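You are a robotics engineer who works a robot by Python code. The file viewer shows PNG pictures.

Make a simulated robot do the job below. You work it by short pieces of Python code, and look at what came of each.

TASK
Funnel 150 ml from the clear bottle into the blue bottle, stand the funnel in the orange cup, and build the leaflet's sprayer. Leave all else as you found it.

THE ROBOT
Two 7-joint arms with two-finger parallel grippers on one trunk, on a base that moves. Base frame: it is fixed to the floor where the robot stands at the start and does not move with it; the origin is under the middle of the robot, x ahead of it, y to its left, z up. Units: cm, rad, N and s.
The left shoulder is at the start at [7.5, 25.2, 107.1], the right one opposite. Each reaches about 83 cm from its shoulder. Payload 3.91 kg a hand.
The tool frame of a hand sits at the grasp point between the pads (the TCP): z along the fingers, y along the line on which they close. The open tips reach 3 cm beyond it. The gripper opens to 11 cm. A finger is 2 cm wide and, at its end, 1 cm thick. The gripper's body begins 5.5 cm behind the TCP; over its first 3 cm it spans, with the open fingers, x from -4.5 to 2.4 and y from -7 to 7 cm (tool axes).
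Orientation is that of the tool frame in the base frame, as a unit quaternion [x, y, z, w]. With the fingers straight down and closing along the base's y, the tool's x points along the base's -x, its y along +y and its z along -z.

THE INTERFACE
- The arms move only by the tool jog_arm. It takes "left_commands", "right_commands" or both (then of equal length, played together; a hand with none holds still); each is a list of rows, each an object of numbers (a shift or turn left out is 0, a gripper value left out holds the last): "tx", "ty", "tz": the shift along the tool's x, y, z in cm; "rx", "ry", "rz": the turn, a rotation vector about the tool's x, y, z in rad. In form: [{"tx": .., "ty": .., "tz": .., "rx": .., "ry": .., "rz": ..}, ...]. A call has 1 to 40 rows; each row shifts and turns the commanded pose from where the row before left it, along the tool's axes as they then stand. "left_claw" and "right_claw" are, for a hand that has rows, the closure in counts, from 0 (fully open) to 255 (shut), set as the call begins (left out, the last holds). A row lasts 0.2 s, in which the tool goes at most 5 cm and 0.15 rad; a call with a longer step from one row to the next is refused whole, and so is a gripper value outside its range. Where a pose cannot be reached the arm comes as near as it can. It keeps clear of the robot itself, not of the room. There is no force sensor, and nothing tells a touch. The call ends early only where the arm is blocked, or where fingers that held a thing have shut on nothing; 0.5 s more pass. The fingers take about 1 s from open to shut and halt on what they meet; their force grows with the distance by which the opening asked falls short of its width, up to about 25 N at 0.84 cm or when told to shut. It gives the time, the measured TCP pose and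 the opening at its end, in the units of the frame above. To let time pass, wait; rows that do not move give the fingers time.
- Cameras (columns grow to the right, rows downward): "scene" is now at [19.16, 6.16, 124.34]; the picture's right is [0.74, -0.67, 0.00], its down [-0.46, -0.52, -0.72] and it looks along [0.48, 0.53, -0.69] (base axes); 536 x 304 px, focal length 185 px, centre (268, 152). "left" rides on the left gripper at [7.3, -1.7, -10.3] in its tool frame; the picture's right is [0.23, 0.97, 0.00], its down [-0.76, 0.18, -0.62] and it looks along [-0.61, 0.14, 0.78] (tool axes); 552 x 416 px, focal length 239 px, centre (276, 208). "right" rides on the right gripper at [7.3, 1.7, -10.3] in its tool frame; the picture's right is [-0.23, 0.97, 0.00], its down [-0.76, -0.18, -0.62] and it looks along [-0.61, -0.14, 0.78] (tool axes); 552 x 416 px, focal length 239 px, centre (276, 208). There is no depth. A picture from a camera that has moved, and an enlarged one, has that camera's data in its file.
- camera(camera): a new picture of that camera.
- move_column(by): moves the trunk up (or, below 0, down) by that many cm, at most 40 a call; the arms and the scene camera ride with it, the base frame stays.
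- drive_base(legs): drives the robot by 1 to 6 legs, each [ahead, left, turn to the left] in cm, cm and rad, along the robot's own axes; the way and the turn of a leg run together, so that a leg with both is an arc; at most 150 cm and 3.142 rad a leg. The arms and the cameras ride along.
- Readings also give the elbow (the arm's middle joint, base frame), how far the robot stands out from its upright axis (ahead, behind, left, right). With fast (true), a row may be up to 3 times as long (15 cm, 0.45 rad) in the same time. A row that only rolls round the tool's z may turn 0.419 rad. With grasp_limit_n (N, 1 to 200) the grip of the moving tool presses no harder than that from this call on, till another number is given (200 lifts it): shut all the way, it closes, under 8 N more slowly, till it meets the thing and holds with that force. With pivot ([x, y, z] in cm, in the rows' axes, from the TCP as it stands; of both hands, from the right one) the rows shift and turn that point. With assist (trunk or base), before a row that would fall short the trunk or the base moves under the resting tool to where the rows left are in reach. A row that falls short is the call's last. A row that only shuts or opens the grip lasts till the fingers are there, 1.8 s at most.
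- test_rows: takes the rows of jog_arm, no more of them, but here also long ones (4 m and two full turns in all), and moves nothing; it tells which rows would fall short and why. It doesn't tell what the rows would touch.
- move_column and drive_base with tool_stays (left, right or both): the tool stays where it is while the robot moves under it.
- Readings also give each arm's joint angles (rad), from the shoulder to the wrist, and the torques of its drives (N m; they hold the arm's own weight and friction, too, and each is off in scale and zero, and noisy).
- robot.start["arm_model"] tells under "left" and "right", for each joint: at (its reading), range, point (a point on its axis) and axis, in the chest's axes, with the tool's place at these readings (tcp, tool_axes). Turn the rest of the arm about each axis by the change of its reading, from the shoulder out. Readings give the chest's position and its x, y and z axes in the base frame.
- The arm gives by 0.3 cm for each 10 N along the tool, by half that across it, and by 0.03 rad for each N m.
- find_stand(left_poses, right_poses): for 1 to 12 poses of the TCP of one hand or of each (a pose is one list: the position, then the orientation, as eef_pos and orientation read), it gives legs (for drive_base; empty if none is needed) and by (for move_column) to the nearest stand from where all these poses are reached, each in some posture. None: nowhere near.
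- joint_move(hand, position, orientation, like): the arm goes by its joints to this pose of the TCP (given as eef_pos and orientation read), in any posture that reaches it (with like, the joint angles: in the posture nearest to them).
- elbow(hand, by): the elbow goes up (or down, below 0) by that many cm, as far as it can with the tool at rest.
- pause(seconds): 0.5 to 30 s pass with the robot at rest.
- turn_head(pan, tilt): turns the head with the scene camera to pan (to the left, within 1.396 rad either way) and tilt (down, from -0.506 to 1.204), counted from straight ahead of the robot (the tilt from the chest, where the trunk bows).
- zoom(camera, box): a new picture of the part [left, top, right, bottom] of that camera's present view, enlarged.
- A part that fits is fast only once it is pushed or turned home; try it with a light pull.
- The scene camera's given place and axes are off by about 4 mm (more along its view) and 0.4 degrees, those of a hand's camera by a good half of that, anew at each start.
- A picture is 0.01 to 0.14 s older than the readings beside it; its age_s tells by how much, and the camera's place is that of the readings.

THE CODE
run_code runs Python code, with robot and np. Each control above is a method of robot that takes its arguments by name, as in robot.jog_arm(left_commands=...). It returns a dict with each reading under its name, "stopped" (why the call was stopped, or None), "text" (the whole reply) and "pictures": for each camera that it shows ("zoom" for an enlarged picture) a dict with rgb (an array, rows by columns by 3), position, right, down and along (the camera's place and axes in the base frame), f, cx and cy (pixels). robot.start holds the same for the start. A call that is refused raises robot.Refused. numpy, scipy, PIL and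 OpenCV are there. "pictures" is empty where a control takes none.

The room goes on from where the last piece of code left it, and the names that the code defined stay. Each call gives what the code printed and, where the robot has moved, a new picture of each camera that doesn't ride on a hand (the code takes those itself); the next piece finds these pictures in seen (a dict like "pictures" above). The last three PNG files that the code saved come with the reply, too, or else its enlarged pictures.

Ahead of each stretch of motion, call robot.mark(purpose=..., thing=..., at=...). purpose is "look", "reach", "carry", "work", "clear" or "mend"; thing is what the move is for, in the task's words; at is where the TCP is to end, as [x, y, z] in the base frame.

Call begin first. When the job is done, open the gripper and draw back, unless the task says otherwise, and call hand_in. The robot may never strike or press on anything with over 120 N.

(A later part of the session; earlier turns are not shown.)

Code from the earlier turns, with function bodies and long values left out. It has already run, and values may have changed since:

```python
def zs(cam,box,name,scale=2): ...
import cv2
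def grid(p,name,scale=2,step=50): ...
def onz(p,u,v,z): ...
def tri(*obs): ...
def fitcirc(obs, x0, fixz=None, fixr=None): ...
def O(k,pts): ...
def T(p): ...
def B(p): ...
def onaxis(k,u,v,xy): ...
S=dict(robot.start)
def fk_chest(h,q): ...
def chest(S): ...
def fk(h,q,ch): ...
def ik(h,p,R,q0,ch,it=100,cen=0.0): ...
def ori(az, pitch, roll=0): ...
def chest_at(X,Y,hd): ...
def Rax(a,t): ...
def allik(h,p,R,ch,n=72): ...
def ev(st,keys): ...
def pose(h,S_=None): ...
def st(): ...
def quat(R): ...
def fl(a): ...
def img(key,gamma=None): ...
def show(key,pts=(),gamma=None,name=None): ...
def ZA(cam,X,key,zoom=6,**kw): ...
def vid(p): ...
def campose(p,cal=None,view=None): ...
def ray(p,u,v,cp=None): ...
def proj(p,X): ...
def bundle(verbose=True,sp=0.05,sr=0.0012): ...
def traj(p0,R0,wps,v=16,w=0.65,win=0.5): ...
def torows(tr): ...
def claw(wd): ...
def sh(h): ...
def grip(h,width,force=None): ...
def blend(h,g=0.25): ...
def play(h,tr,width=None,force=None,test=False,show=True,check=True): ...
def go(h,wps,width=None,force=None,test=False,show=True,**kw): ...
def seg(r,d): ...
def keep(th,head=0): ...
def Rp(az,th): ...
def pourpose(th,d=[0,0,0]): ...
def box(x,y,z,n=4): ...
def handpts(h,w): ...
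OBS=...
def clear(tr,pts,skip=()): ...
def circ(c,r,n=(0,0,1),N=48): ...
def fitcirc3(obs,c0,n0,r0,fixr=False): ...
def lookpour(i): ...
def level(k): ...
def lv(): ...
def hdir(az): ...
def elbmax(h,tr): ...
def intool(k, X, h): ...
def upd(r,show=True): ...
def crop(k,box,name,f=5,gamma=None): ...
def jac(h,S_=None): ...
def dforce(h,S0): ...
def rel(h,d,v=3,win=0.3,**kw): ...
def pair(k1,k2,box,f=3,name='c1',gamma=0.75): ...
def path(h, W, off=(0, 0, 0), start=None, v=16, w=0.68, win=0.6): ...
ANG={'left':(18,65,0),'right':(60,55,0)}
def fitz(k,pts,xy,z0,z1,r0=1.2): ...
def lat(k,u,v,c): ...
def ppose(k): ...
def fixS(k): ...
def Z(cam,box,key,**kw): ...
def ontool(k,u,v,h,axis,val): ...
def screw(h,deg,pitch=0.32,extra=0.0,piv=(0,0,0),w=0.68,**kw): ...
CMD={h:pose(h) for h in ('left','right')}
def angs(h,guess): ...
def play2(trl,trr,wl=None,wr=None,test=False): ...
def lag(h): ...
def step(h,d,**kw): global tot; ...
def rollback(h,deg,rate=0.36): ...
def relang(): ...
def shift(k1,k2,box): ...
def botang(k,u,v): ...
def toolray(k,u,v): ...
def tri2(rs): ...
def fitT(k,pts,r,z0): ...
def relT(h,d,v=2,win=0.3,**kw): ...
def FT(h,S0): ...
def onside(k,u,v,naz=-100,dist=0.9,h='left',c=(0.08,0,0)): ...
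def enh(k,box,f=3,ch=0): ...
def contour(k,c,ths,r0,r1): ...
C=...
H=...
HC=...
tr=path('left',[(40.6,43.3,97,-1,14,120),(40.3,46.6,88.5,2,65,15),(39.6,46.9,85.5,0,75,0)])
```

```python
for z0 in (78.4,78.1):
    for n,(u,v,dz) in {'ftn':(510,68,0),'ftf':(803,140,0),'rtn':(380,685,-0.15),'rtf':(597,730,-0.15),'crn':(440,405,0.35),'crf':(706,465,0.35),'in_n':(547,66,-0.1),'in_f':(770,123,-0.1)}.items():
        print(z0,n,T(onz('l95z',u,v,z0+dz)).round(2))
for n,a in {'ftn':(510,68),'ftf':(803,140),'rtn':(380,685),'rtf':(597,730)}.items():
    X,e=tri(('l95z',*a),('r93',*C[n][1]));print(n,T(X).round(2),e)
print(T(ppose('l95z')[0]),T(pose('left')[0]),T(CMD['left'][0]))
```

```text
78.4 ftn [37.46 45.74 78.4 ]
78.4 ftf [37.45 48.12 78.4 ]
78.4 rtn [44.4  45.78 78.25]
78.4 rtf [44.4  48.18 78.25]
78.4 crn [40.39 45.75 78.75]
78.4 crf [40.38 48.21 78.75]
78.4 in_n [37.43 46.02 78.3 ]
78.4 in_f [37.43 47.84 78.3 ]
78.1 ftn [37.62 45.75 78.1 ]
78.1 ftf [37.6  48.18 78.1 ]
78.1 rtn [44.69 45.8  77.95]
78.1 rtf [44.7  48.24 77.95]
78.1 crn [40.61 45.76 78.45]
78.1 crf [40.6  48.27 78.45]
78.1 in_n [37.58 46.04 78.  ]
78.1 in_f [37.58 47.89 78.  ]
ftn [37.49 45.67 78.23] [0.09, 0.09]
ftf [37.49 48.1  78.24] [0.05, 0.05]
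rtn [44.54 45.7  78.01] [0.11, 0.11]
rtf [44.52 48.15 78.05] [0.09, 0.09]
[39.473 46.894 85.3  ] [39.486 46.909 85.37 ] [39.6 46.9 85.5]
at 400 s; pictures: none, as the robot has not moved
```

```python
tr=path('left',[(40.3,46.97,81.5,0,75,0,10),(40.5,46.97,79.75,0,75,0,4)],win=0.4)
clear(tr,handpts('left',5),skip=['shroud'])
play('left',tr,width=4)
SB=[205,95,365,215]
Z('left',SB,'l96a',gamma=0.6)
S3=dict(S)
grip('left',0)
print(dforce('left',S3))
Z('left',SB,'l96',gamma=0.6);ZA('right',B([41.4,47.1,78]),'r96',7,gamma=0.6)
```

```text
8 {'table': (0.8, 7), 'blue': (6.8, 7), 'funnel': (5.2, 7), 'cup': (7.2, 7), 'head': (11.0, 6), 'gasket': (8.0, 7), 'sprayer': (4.5, 6), 'npeg': (2.4, 7)}
left t 405.1 T [40.36 47.01 79.61] z [ 0.258 -0.007 -0.966] x [-0.966 -0.003 -0.258] w 4.05 
   q [1.592, 0.555, -1.183, 1.861, 1.004, -1.564, 0.656] elb [10. 64. 93.] tau [16.81, 1.67, 7.78, 2.96, -0.11, 0.33, 0.05]
   err [-0.14  0.04 -0.14] [-0.008  0.     0.001]
left t 406.1 T [40.36 47.02 79.59] z [ 0.258 -0.007 -0.966] x [-0.966 -0.003 -0.258] w 2.47 
   q [1.592, 0.555, -1.183, 1.861, 1.004, -1.562, 0.656] elb [10. 64. 93.] tau [17.3, 1.45, 7.98, 3.01, -0.01, 0.25, 0.06]
[-0.88  -0.039  1.19 ]
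at 406 s; pictures: scene, l96a.png, l96.png, r96.png
```

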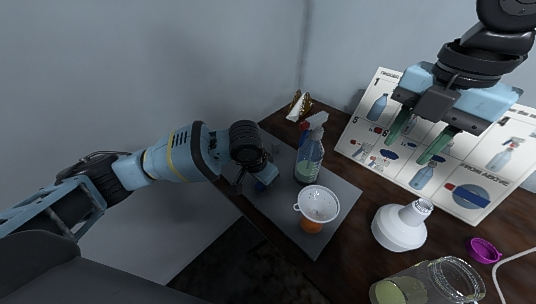

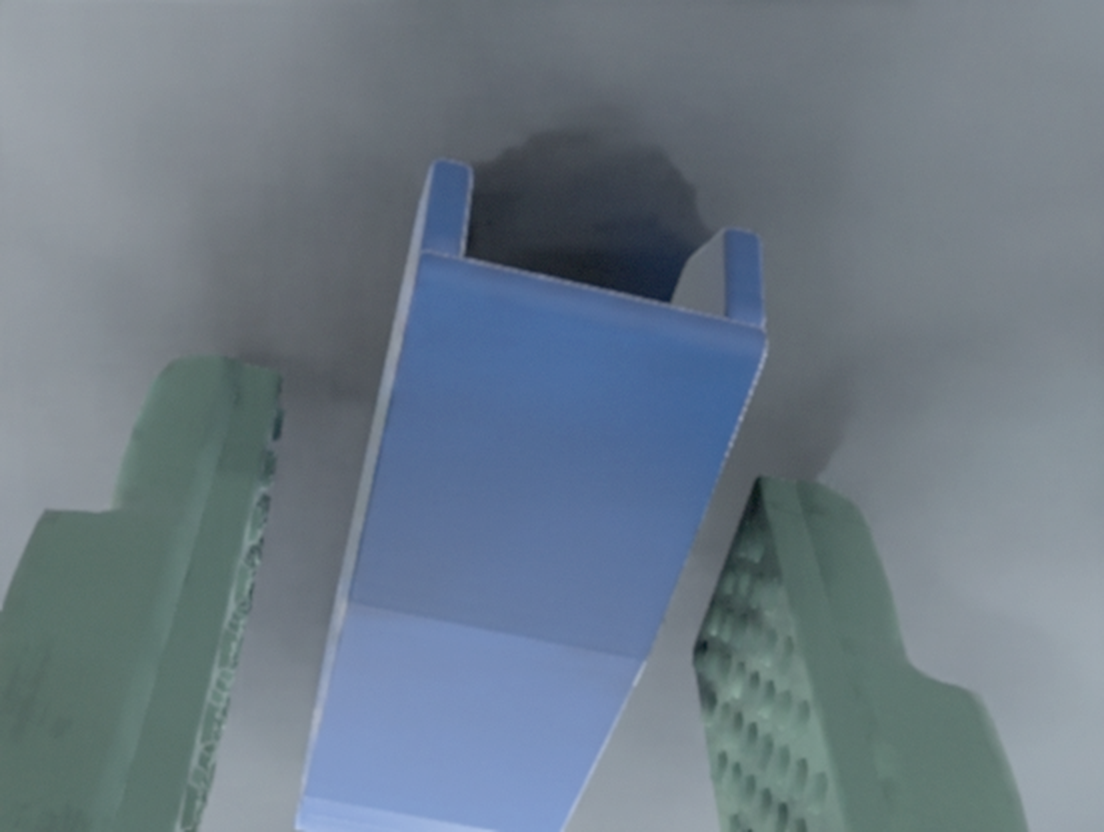

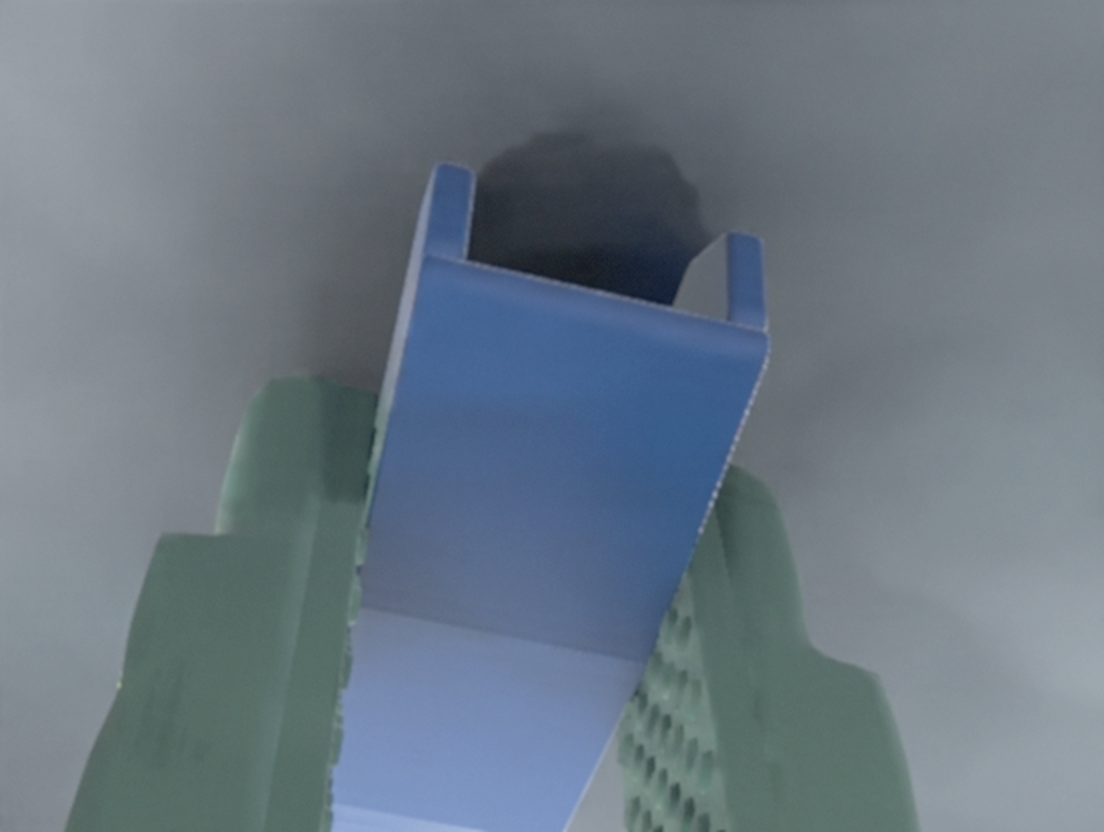

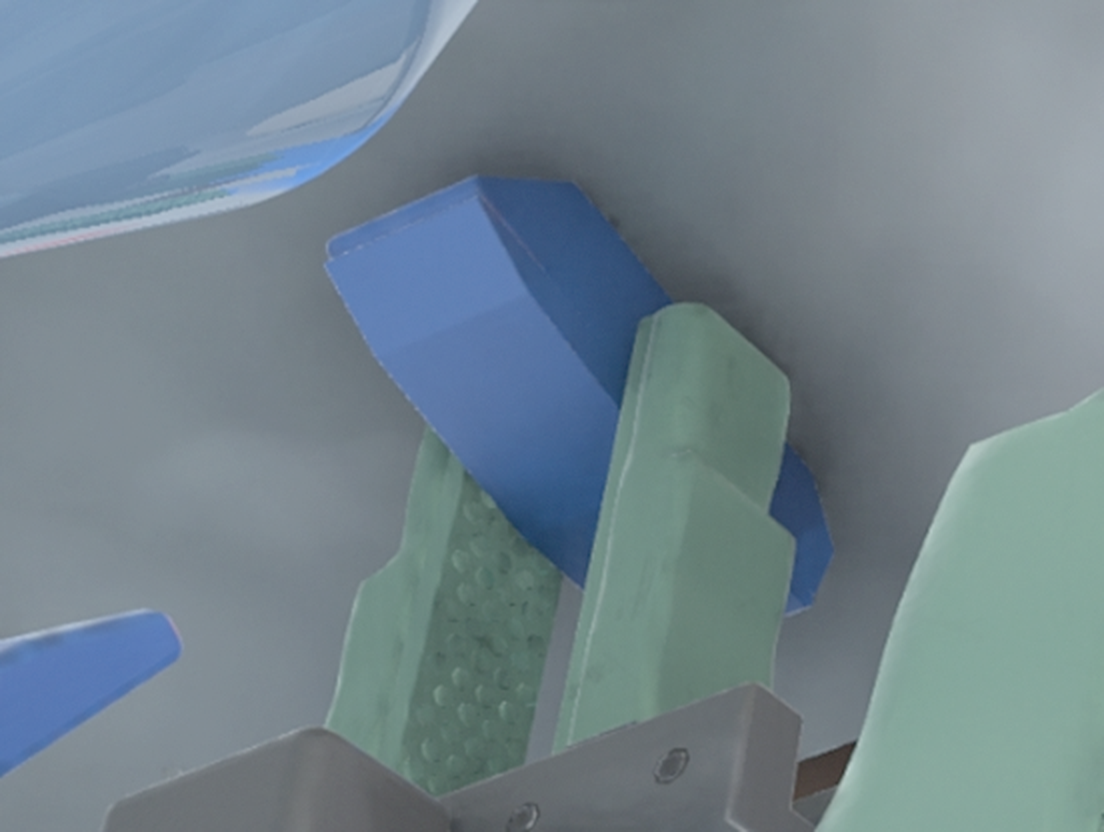

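```python
p0,R0=pose('left')
SHP=(np.array([B(x) for x in box((37.6,44.8),(45.75,48.25),(76.05,78.5))])-p0)@R0
OFFS=R0.T@(B([41.03,47.02,76.05])-p0);OFFS[1]=0;print(OFFS)
tr=path('left',[(41.1,47,80,0,75,0,10),(41.3,47,96,-2,75,0),(43.5,46,101.2,-6,75,0),(51,40.9,101.5,-10.4,75,0),(52.6,40.2,100.7,-10.4,75,0,6)],off=OFFS)
clear(tr,np.vstack([handpts('left',2.5),SHP]),skip=['shroud']);elbmax('left',tr)
pr,Rr=pose('right');RP=handpts('right',4.5)@Rr.T+pr
from scipy.spatial import cKDTree
print('to right hand',min(cKDTree(RP).query(handpts('left',2.5)@R.T+p)[0].min() for p,R in tr))
robot.mark(purpose='carry',thing='shroud',at=fl(tr[-1][0]-np.array([0,0,2.9])))
play('left',tr);ANG['left']=(-10.4,75,0)
SB2=[195,55,385,198]
Z('left',SB,'l97s',gamma=0.6,save=False)
Z('left',SB2,'l97');ZA('right',B([51.8,40.3,100]),'r97',3.6,gamma=0.8);ZA('scene',B([51.5,40.3,100]),'s97',7,gamma=0.8)
```

```text
[0.266 0.    3.593]
18 {'table': (0.4, 0), 'blue': (4.6, 17), 'funnel': (5.2, 2), 'cup': (7.2, 0), 'head': (9.6, 0), 'gasket': (9.3, 0), 'sprayer': (1.0, 17), 'npeg': (3.5, 0)}
max elbow Y [66, 66, 66, 65, 61, 57, 56]
to right hand 4.092953389437014
left t 410.2 T [ 51.73  40.36 104.01] z [ 0.254 -0.046 -0.966] x [-0.951  0.173 -0.258] w 2.47 
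   q [2.201, 0.15, -1.201, 1.29, 1.422, -1.724, 0.429] elb [ 22.  56. 111.] tau [20.75, 1.59, 7.79, 0.86, 0.03, 0.29, 0.09]
   err [-0.21  0.04 -0.23] [0.    0.001 0.002]
at 411 s; pictures: scene, l97.png, r97.png, s97.png
```

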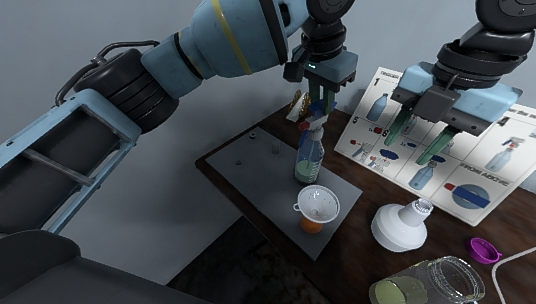

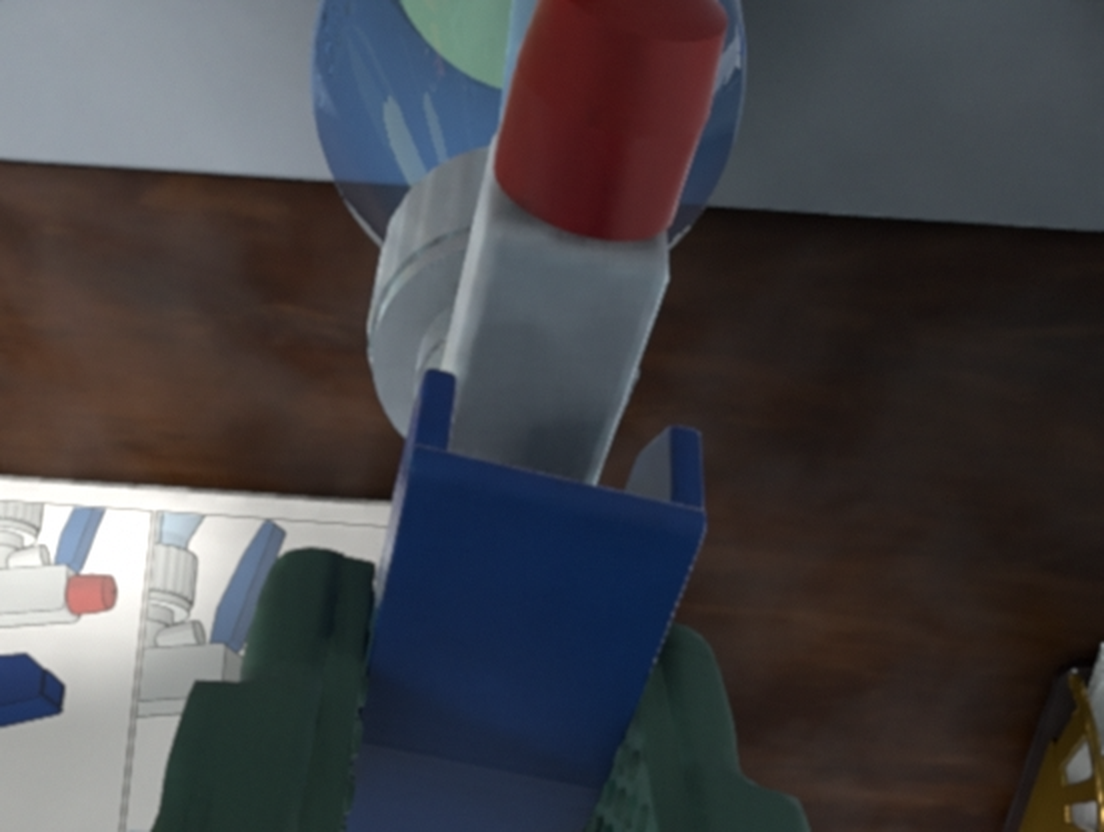

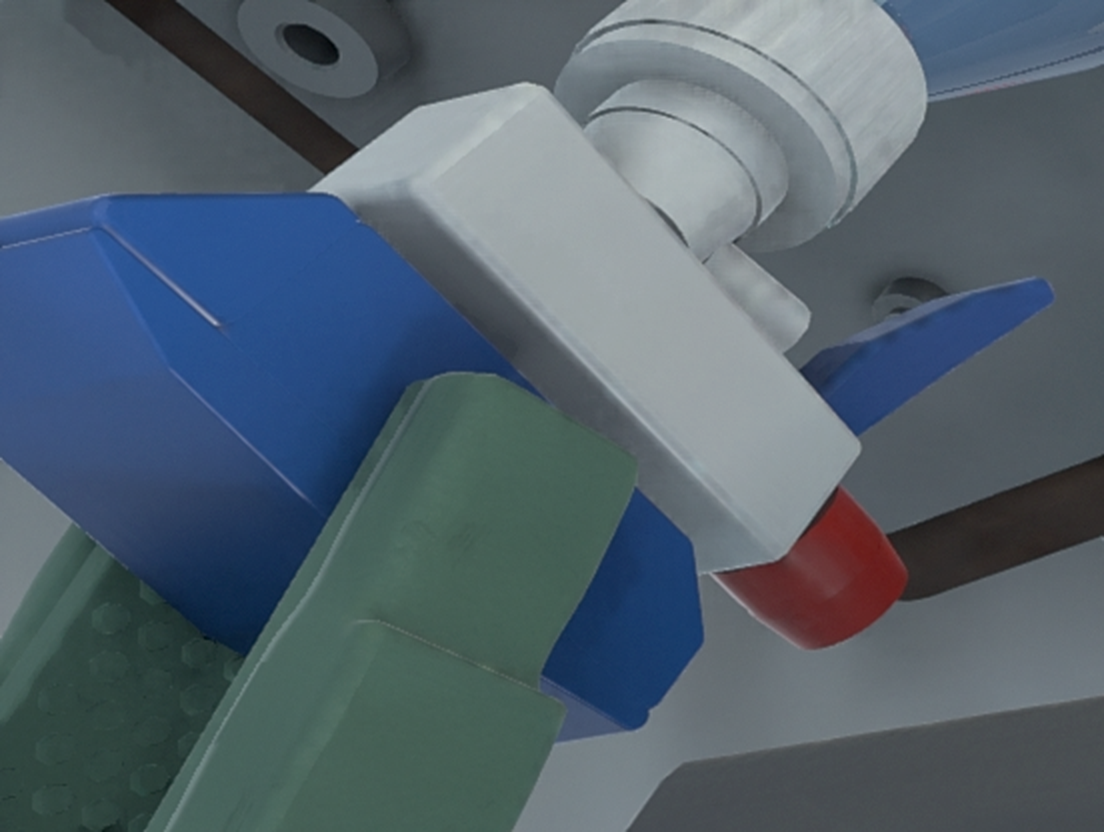

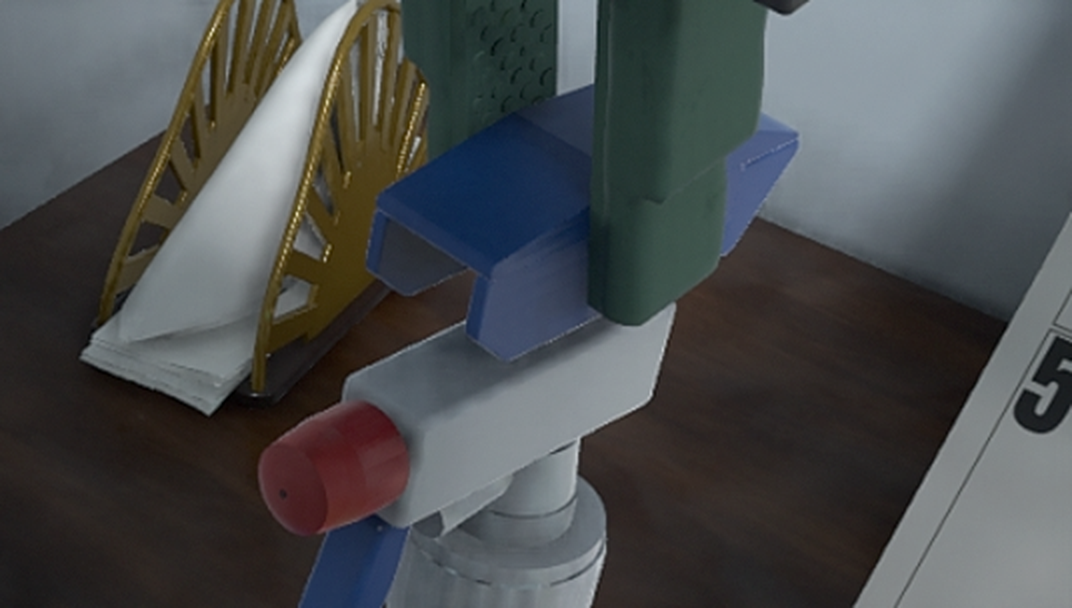

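```python
a=np.radians(-10.4);RH=np.array([[np.cos(a),np.sin(a),0],[-np.sin(a),np.cos(a),0],[0,0,1]])
HF=lambda X:(RH@(T(X)-np.array([52.5,40.15,0]))).round(2)
obs={'S ftn':dict(s=(492,270),r=(645,727),l=(413,450)),'S ftf':dict(s=(376,203),l=(706,518)),'S fln':dict(s=(478,344),r=(703,640),l=(427,369)),'S bfn':dict(s=(508,363),r=(693,541)),'S brn':dict(s=(731,252),r=(337,195)),'S rtn':dict(s=(799,135),r=(93,228)),
'H ftn':dict(s=(420,424),r=(780,560),l=(490,222)),'H ftf':dict(s=(345,380),l=(670,270)),'H rtn':dict(s=(677,304),r=(415,186)),'H fbn':dict(s=(408,528),r=(862,447)),'H rbn':dict(s=(652,400),r=(537,82))}
for n,d in obs.items():
    out=[]
    for c in ('sr','sl','lr'):
        if all(x in d for x in c):
            X,e=tri(*[(x+'97',*d[x]) for x in c]);out.append((c,HF(X).tolist(),e[0]))
    print(n,out)
pl,Rl=ppose('l97')
def toolz(k,u,v,z):
    pl,Rl=ppose(k);o,d=toolray(k,u,v);t=(z-(pl+Rl@o)[2])/(Rl@d)[2];return (o+t*d).round(3)
print('far edge',toolz('l97',669,279,99.55),toolz('l97',598,484,99.55))
print('near low edge',toolz('l97',490,150,97.7),toolz('l97',441,368,97.7))
print('nozzle',toolz('l97',496,160,98.65),toolz('l97',676,210,98.65))
zs=pl[2]-79.6
print('shroud',[toolz('l97',u,v,zs+z) for u,v,z in [(413,447,78.05),(706,515,78.05),(447,449,78),(670,503,78),(427,371,76.9),(456,377,76.9),(670,428,76.9),(699,433,76.9)]])
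print('slip',shift('l96','l97s',(420,240,780,380)))
```

```text
S ftn [('sr', [-3.58, -1.32, 102.52], 0.14), ('sl', [-3.8, -1.43, 102.85], 0.01), ('lr', [-3.54, -1.44, 102.46], 0.03)]
S ftf [('sl', [-3.77, 0.98, 102.76], 0.05)]
S fln [('sr', [-3.56, -1.31, 101.25], 0.08), ('sl', [-3.64, -1.39, 101.45], 0.05), ('lr', [-3.5, -1.42, 101.26], 0.03)]
S bfn [('sr', [-2.68, -1.32, 100.49], 0.12)]
S brn [('sr', [2.52, -1.32, 100.54], 0.13)]
S rtn [('sr', [3.49, -1.3, 102.35], 0.14)]
H ftn [('sr', [-3.98, -0.91, 99.59], 0.15), ('sl', [-4.22, -1.06, 99.98], 0.04), ('lr', [-3.96, -1.06, 99.53], 0.01)]
H ftf [('sl', [-4.12, 0.66, 99.77], 0.07)]
H rtn [('sr', [1.99, -0.94, 99.53], 0.12)]
H fbn [('sr', [-3.93, -1.03, 97.59], 0.11)]
H rbn [('sr', [2.03, -0.95, 97.54], 0.12)]
far edge [4.128 0.837 3.519] [1.851 0.86  4.123]
near low edge [ 4.468 -0.938  5.344] [ 2.057 -0.928  5.984]
nozzle [ 4.582 -0.915  4.331] [4.55  0.862 4.338]
shroud [array([ 3.081, -1.272,  0.787]), array([3.067, 1.195, 0.788]), array([ 3.11 , -1.001,  0.831]), array([3.08 , 0.885, 0.837]), array([ 3.323, -1.241,  1.912]), array([ 3.33 , -0.989,  1.91 ]), array([3.324, 0.927, 1.91 ]), array([3.34 , 1.187, 1.905])]
Traceback (most recent call last):
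  File "code124", line 19, in <module>
    print('slip',shift('l96','l97s',(420,240,780,380)))
                 ~~~~~^^^^^^^^^^^^^^^^^^^^^^^^^^^^^^^^
  File "code89", line 6, in shift
    return round(float(x-m+f(*res[y,x-1:x+2])),2),round(float(y-m+f(*res[y-1:y+2,x])),2),round(mx,2)
                           ~^^^^^^^^^^^^^^^^^
TypeError: shift.<locals>.<lambda>() missing 3 required positional arguments: 'a', 'b', and 'c'
at 411 s; pictures: none, as the robot has not moved
```

```python
S4=dict(S)
tr=path('left',[(52.68,40.205,100.2,-10.15,75,0,3),(52.68,40.205,98.7,-10.15,75,0,2)],off=OFFS,win=0.3)
play('left',tr);ANG['left']=(-10.15,75,0)
print('F',dforce('left',S4))
Z('left',SB2,'l98');ZA('right',B([51.8,40.3,100]),'r98',3.6,gamma=0.8);ZA('scene',B([51.5,40.3,100]),'s98',7,gamma=0.8)
```

```text
left t 416.6 T [ 51.92  40.4  102.14] z [ 0.255 -0.048 -0.966] x [-0.95   0.172 -0.26 ] w 2.47 
   q [2.169, 0.166, -1.227, 1.319, 1.412, -1.689, 0.44] elb [ 22.  56. 110.] tau [20.71, 1.16, 7.76, 0.75, -0.06, 0.24, 0.09]
   err [-0.09  0.08 -0.1 ] [-0.002 -0.001 -0.003]
F [ 0.092  0.389 -0.09 ]
at 417 s; pictures: scene, l98.png, r98.png, s98.png
```

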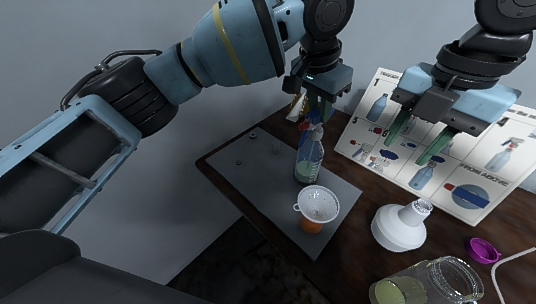

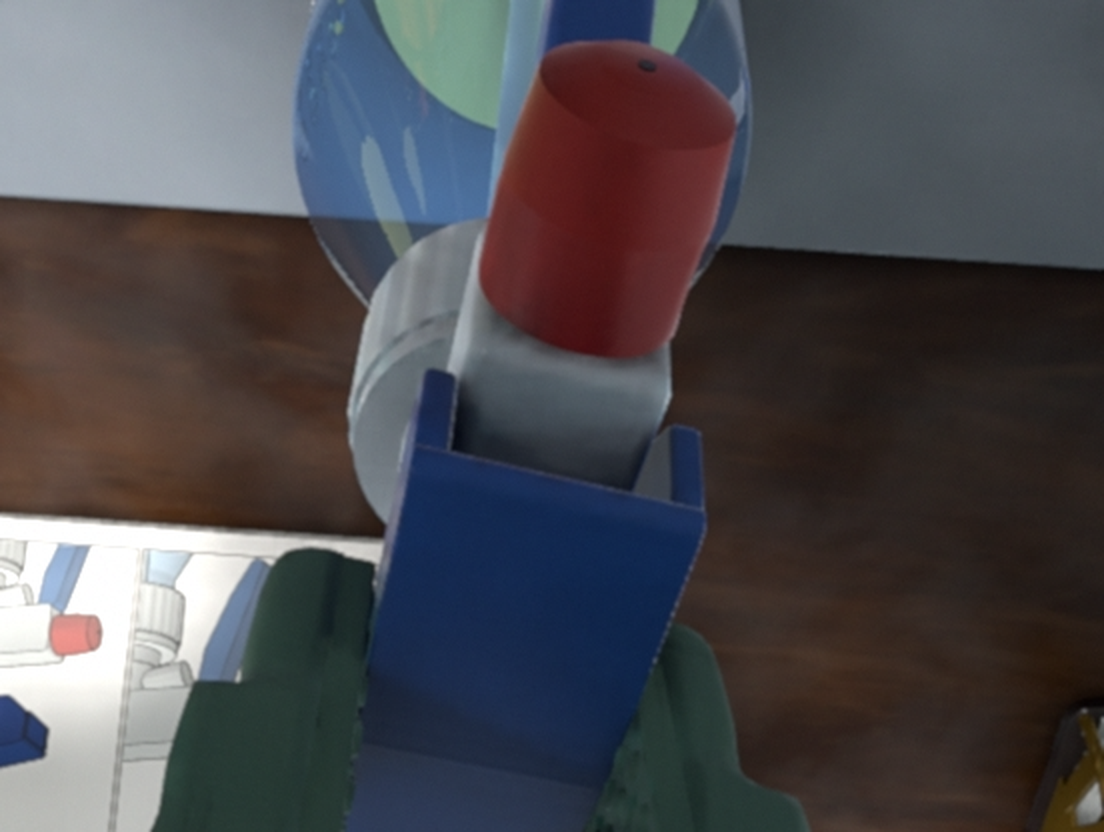

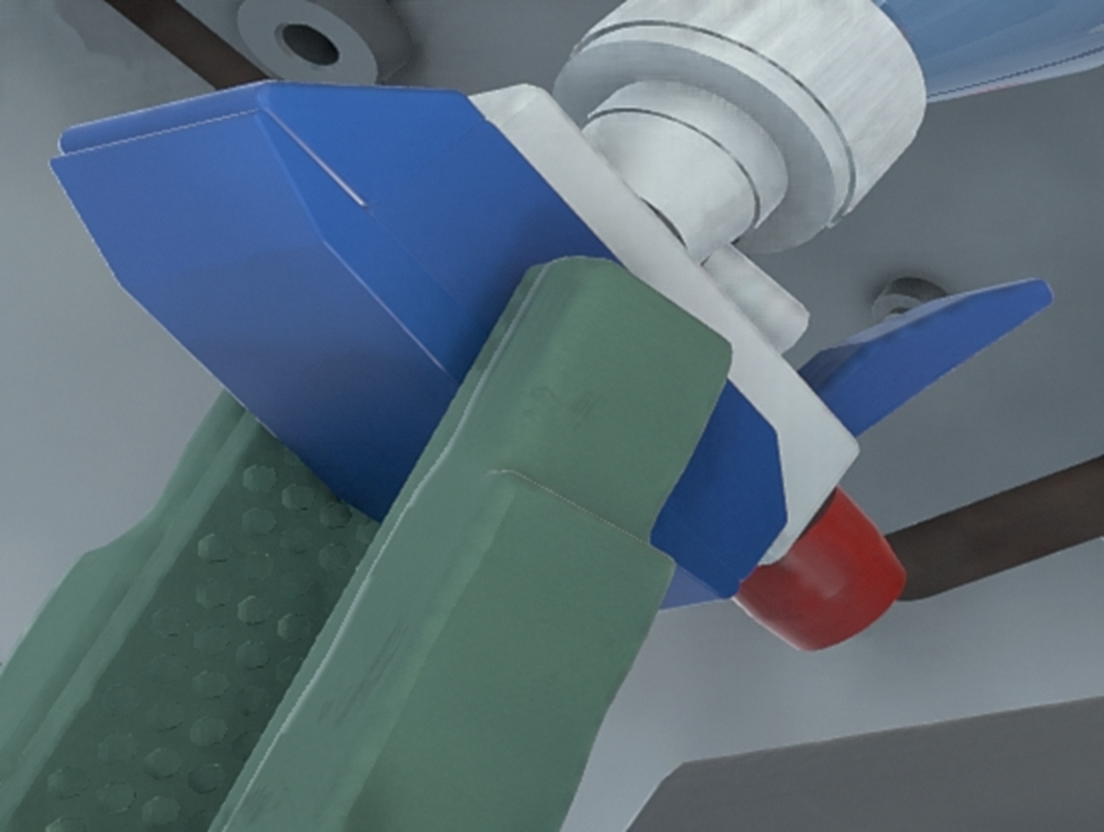

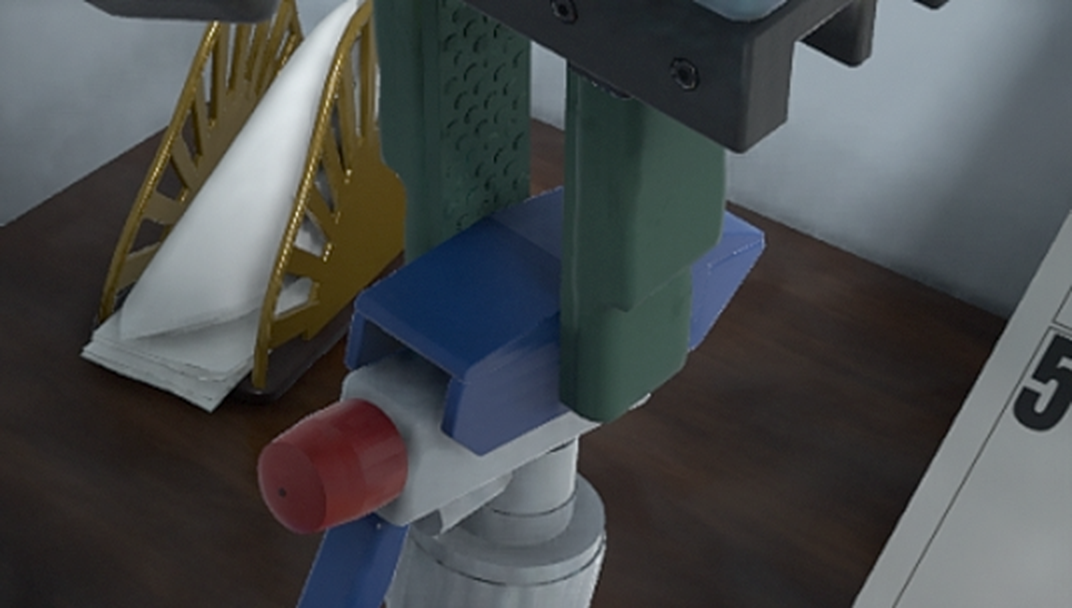

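```python
for n,(s_,r_) in {'S ftn':((465,378),(735,597)),'S fln':((453,437),(787,520)),'S bfn':((481,456),(776,431)),'S rtn':((766,238),(256,112)),'H fbn':((406,527),(860,448)),'H rbn':((651,398),(536,83))}.items():
    X,e=tri(('s98',*s_),('r98',*r_));print(n,HF(X),e)
robot.mark(purpose='work',thing='shroud',at=fl(CMD['left'][0]-np.array([0,0,1.1])))
S4=dict(S)
rel('left',[-0.04,0,-1.0],v=1.5)
print('F',dforce('left',S4))
Z('left',SB2,'l99');ZA('right',B([51.8,40.3,100]),'r99',3.6,gamma=0.8);ZA('scene',B([51.5,40.3,100]),'s99',7,gamma=0.8)
```

```text
S ftn [ -3.58  -1.25 100.56] [0.1, 0.1]
S fln [-3.53 -1.24 99.36] [0.12, 0.12]
S bfn [-2.69 -1.23 98.59] [0.13, 0.13]
S rtn [  3.49  -1.27 100.44] [0.11, 0.11]
H fbn [-3.94 -0.99 97.58] [0.1, 0.1]
H rbn [ 2.03 -0.94 97.55] [0.13, 0.13]
left t 418.7 T [ 51.75  40.36 101.4 ] z [ 0.257 -0.051 -0.965] x [-0.95   0.172 -0.262] w 2.47 
   q [2.155, 0.173, -1.229, 1.33, 1.403, -1.677, 0.443] elb [ 22.  56. 110.] tau [18.49, 1.51, 6.59, 0.73, 0.03, -0.04, 0.05]
   err [-0.23  0.04  0.16] [-0.004 -0.002 -0.003]
F [-0.534  0.234 -3.888]
at 420 s; pictures: scene, l99.png, r99.png, s99.png
```

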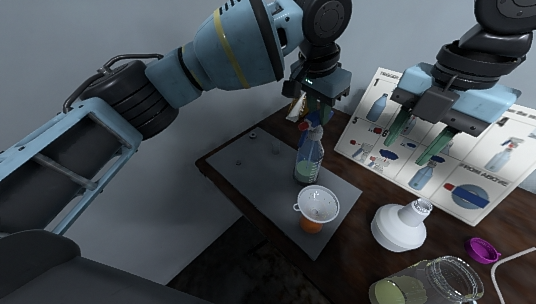

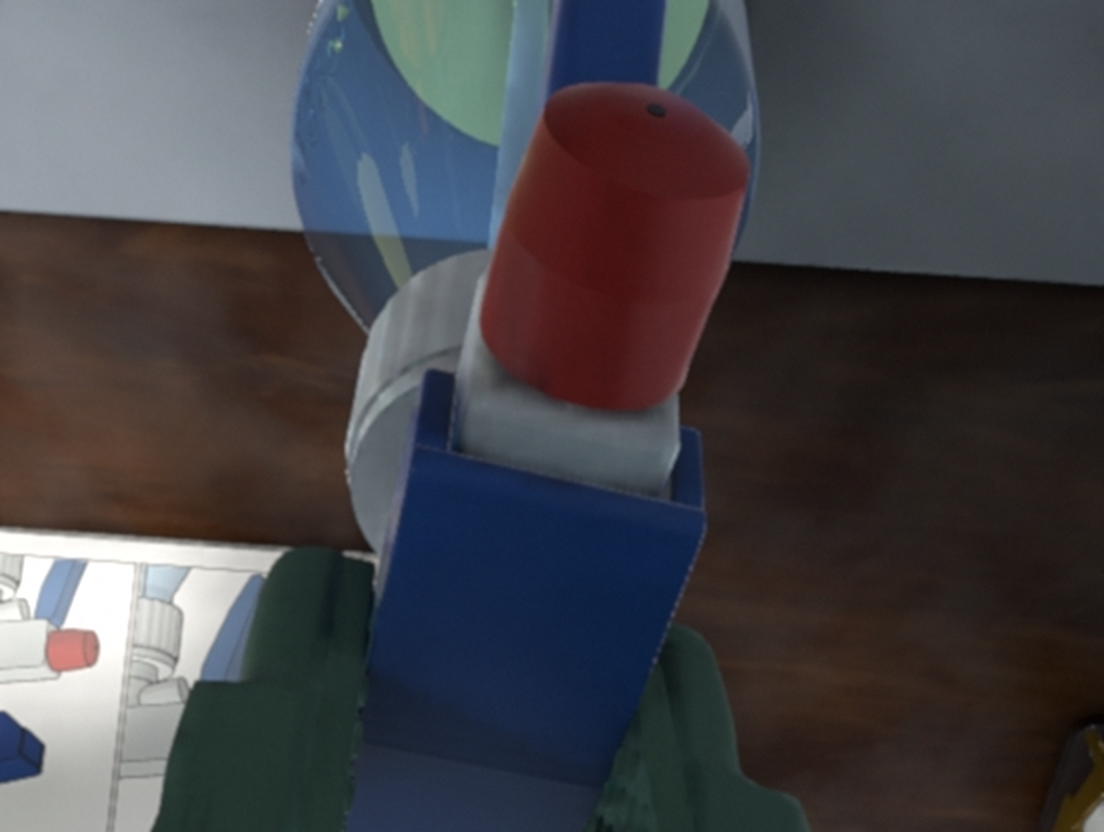

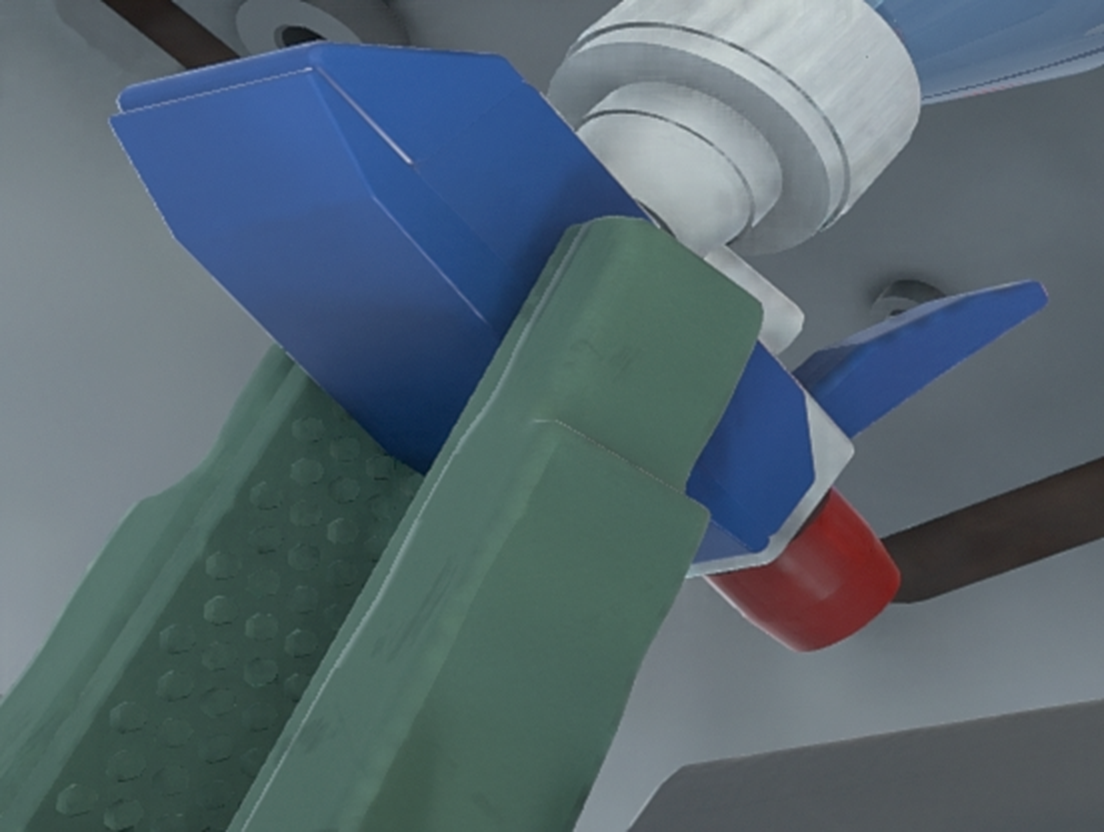

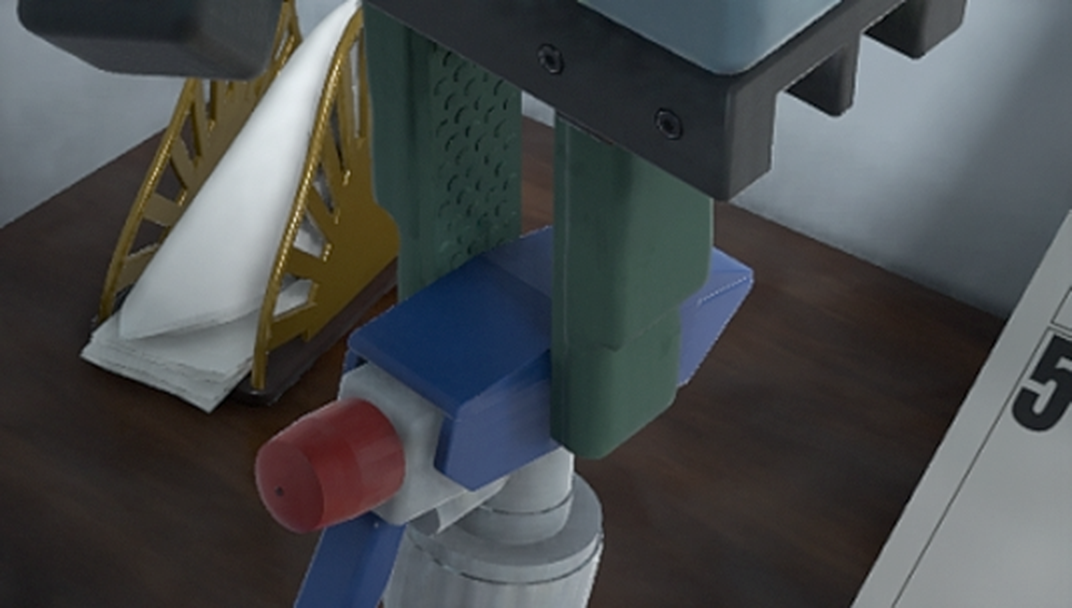

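```python
def sft(a,b,box):
    try: return shift(a,b,box)
    except Exception: return None
for i in range(3):
    rel('left',[0.06,-0.04,-0.33],v=1.5,show=False)
    F=dforce('left',S4);k='l100_%d'%i
    Z('left',SB2,k,save=(i==2));ZA('right',B([51.8,40.3,100]),'r100_%d'%i,3.6,gamma=0.8,save=(i==2))
    print('F',F,T(pose('left')[0]).round(2),'hole',sft('l99',k,(610,70,720,140)),'shroud',sft('l99',k,(660,470,730,560)),'R trig',sft('r99','r100_%d'%i,(990,270,1055,320)),'R tail',sft('r99','r100_%d'%i,(100,70,170,140)))
    if F[2]<-20: break
ZA('scene',B([51.5,40.3,100]),'s100',7,gamma=0.8)
```

```text
F [  1.356   0.312 -11.412] [ 51.79  40.35 101.4 ] hole (-0.43, 0.04, 0.99) shroud (-0.07, -0.08, 0.99) R trig (-0.76, -9.22, 0.97) R tail (-0.34, -10.78, 0.94)
F [  2.702  -1.62  -16.647] [ 51.88  40.31 101.37] hole (-1.5, 0.06, 0.98) shroud (0.03, 1.03, 0.97) R trig (-1.65, -9.26, 0.97) R tail (-2.86, -14.58, 0.92)
F [  3.288  -1.646 -20.684] [ 51.93  40.35 101.22] hole (-2.02, 1.87, 0.89) shroud (0.13, 4.4, 0.96) R trig (-8.6, -6.55, 0.95) R tail (-17.65, -17.6, 0.93)
at 427 s; pictures: scene, l100_2.png, r100_2.png, s100.png
```

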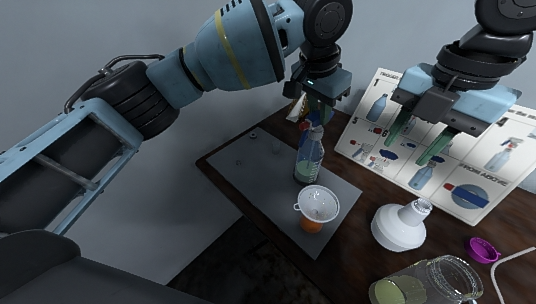

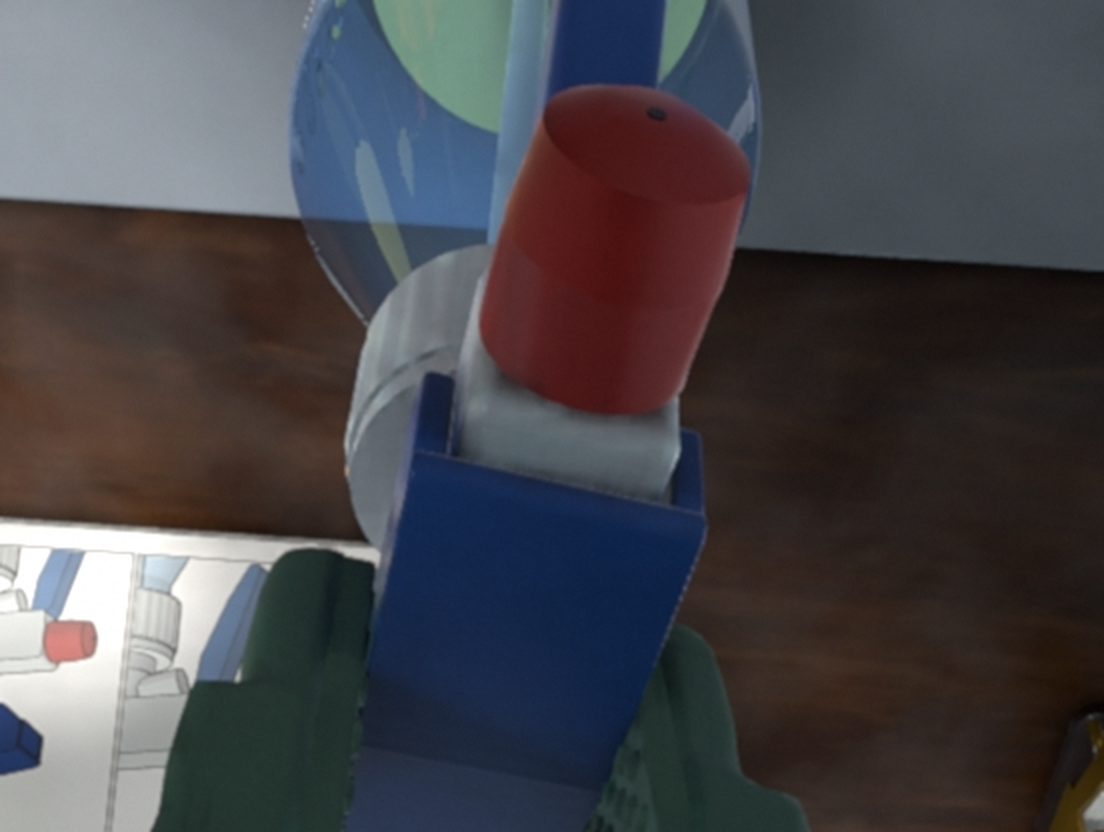

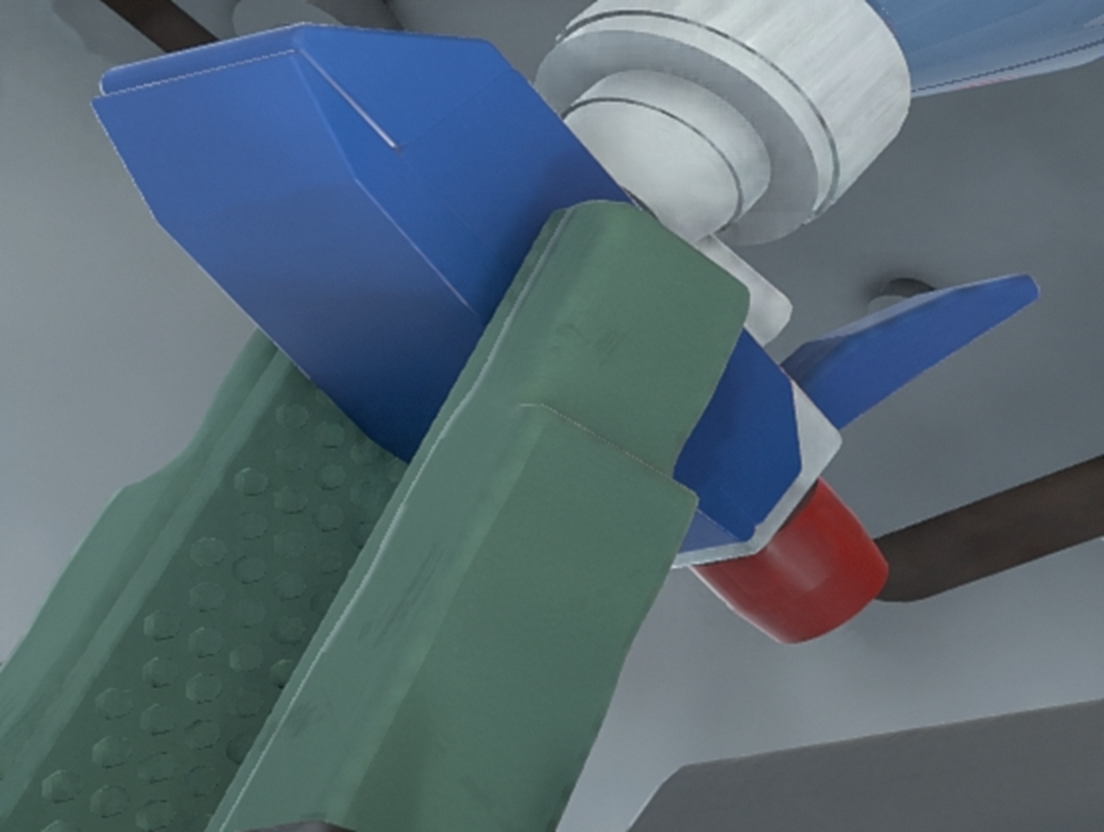

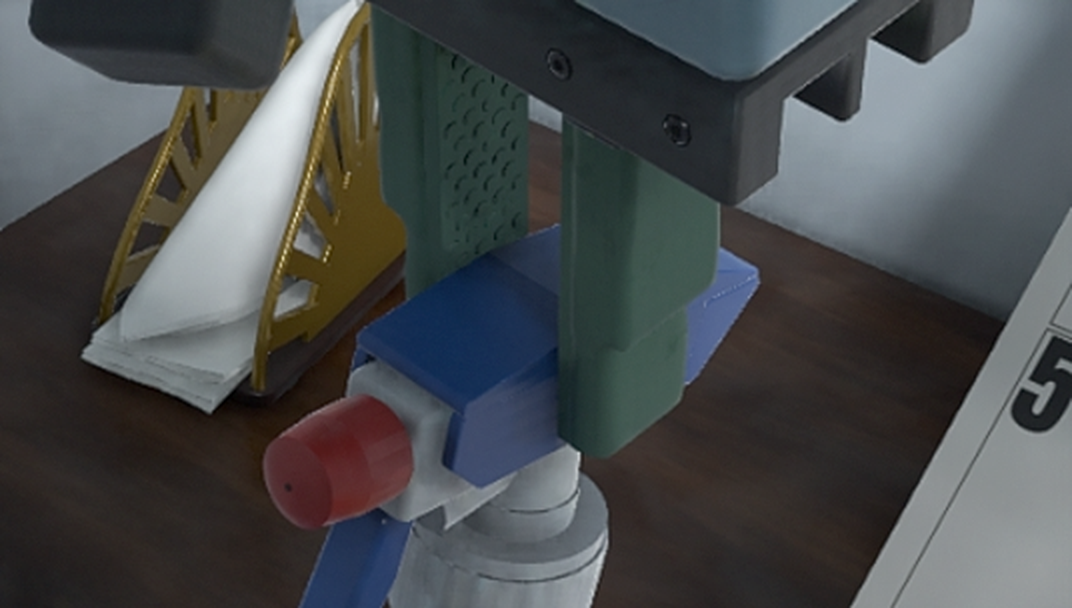

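```python
ZA('scene',B([52.5,40.1,78]),'s101a',7,gamma=0.7,save=False)
rel('left',[-0.16,0.04,1.25+0.6],v=2,show=False)
F=dforce('left',S4);k='l101'
Z('left',SB2,k);ZA('right',B([51.8,40.3,100]),'r101',3.6,gamma=0.8)
ZA('scene',B([52.5,40.1,78]),'s101b',7,gamma=0.7,save=False)
print('F',F,T(pose('left')[0]).round(2),'hole',sft('l99',k,(610,70,720,140)),'shroud',sft('l99',k,(660,470,730,560)),'R trig',sft('r99','r101',(990,270,1055,320)),'R tail',sft('r99','r101',(100,70,170,140)))
ZA('scene',B([51.5,40.3,100]),'s101',7,gamma=0.8)
```

```text
F [-0.988 -0.058  3.117] [ 51.95  40.24 101.96] hole (-2.93, 1.28, 0.88) shroud (-0.0, 4.47, 0.95) R trig (-15.72, 9.93, 0.95) R tail (-36.91, 1.92, 0.54)
at 433 s; pictures: scene, l101.png, r101.png, s101.png
```

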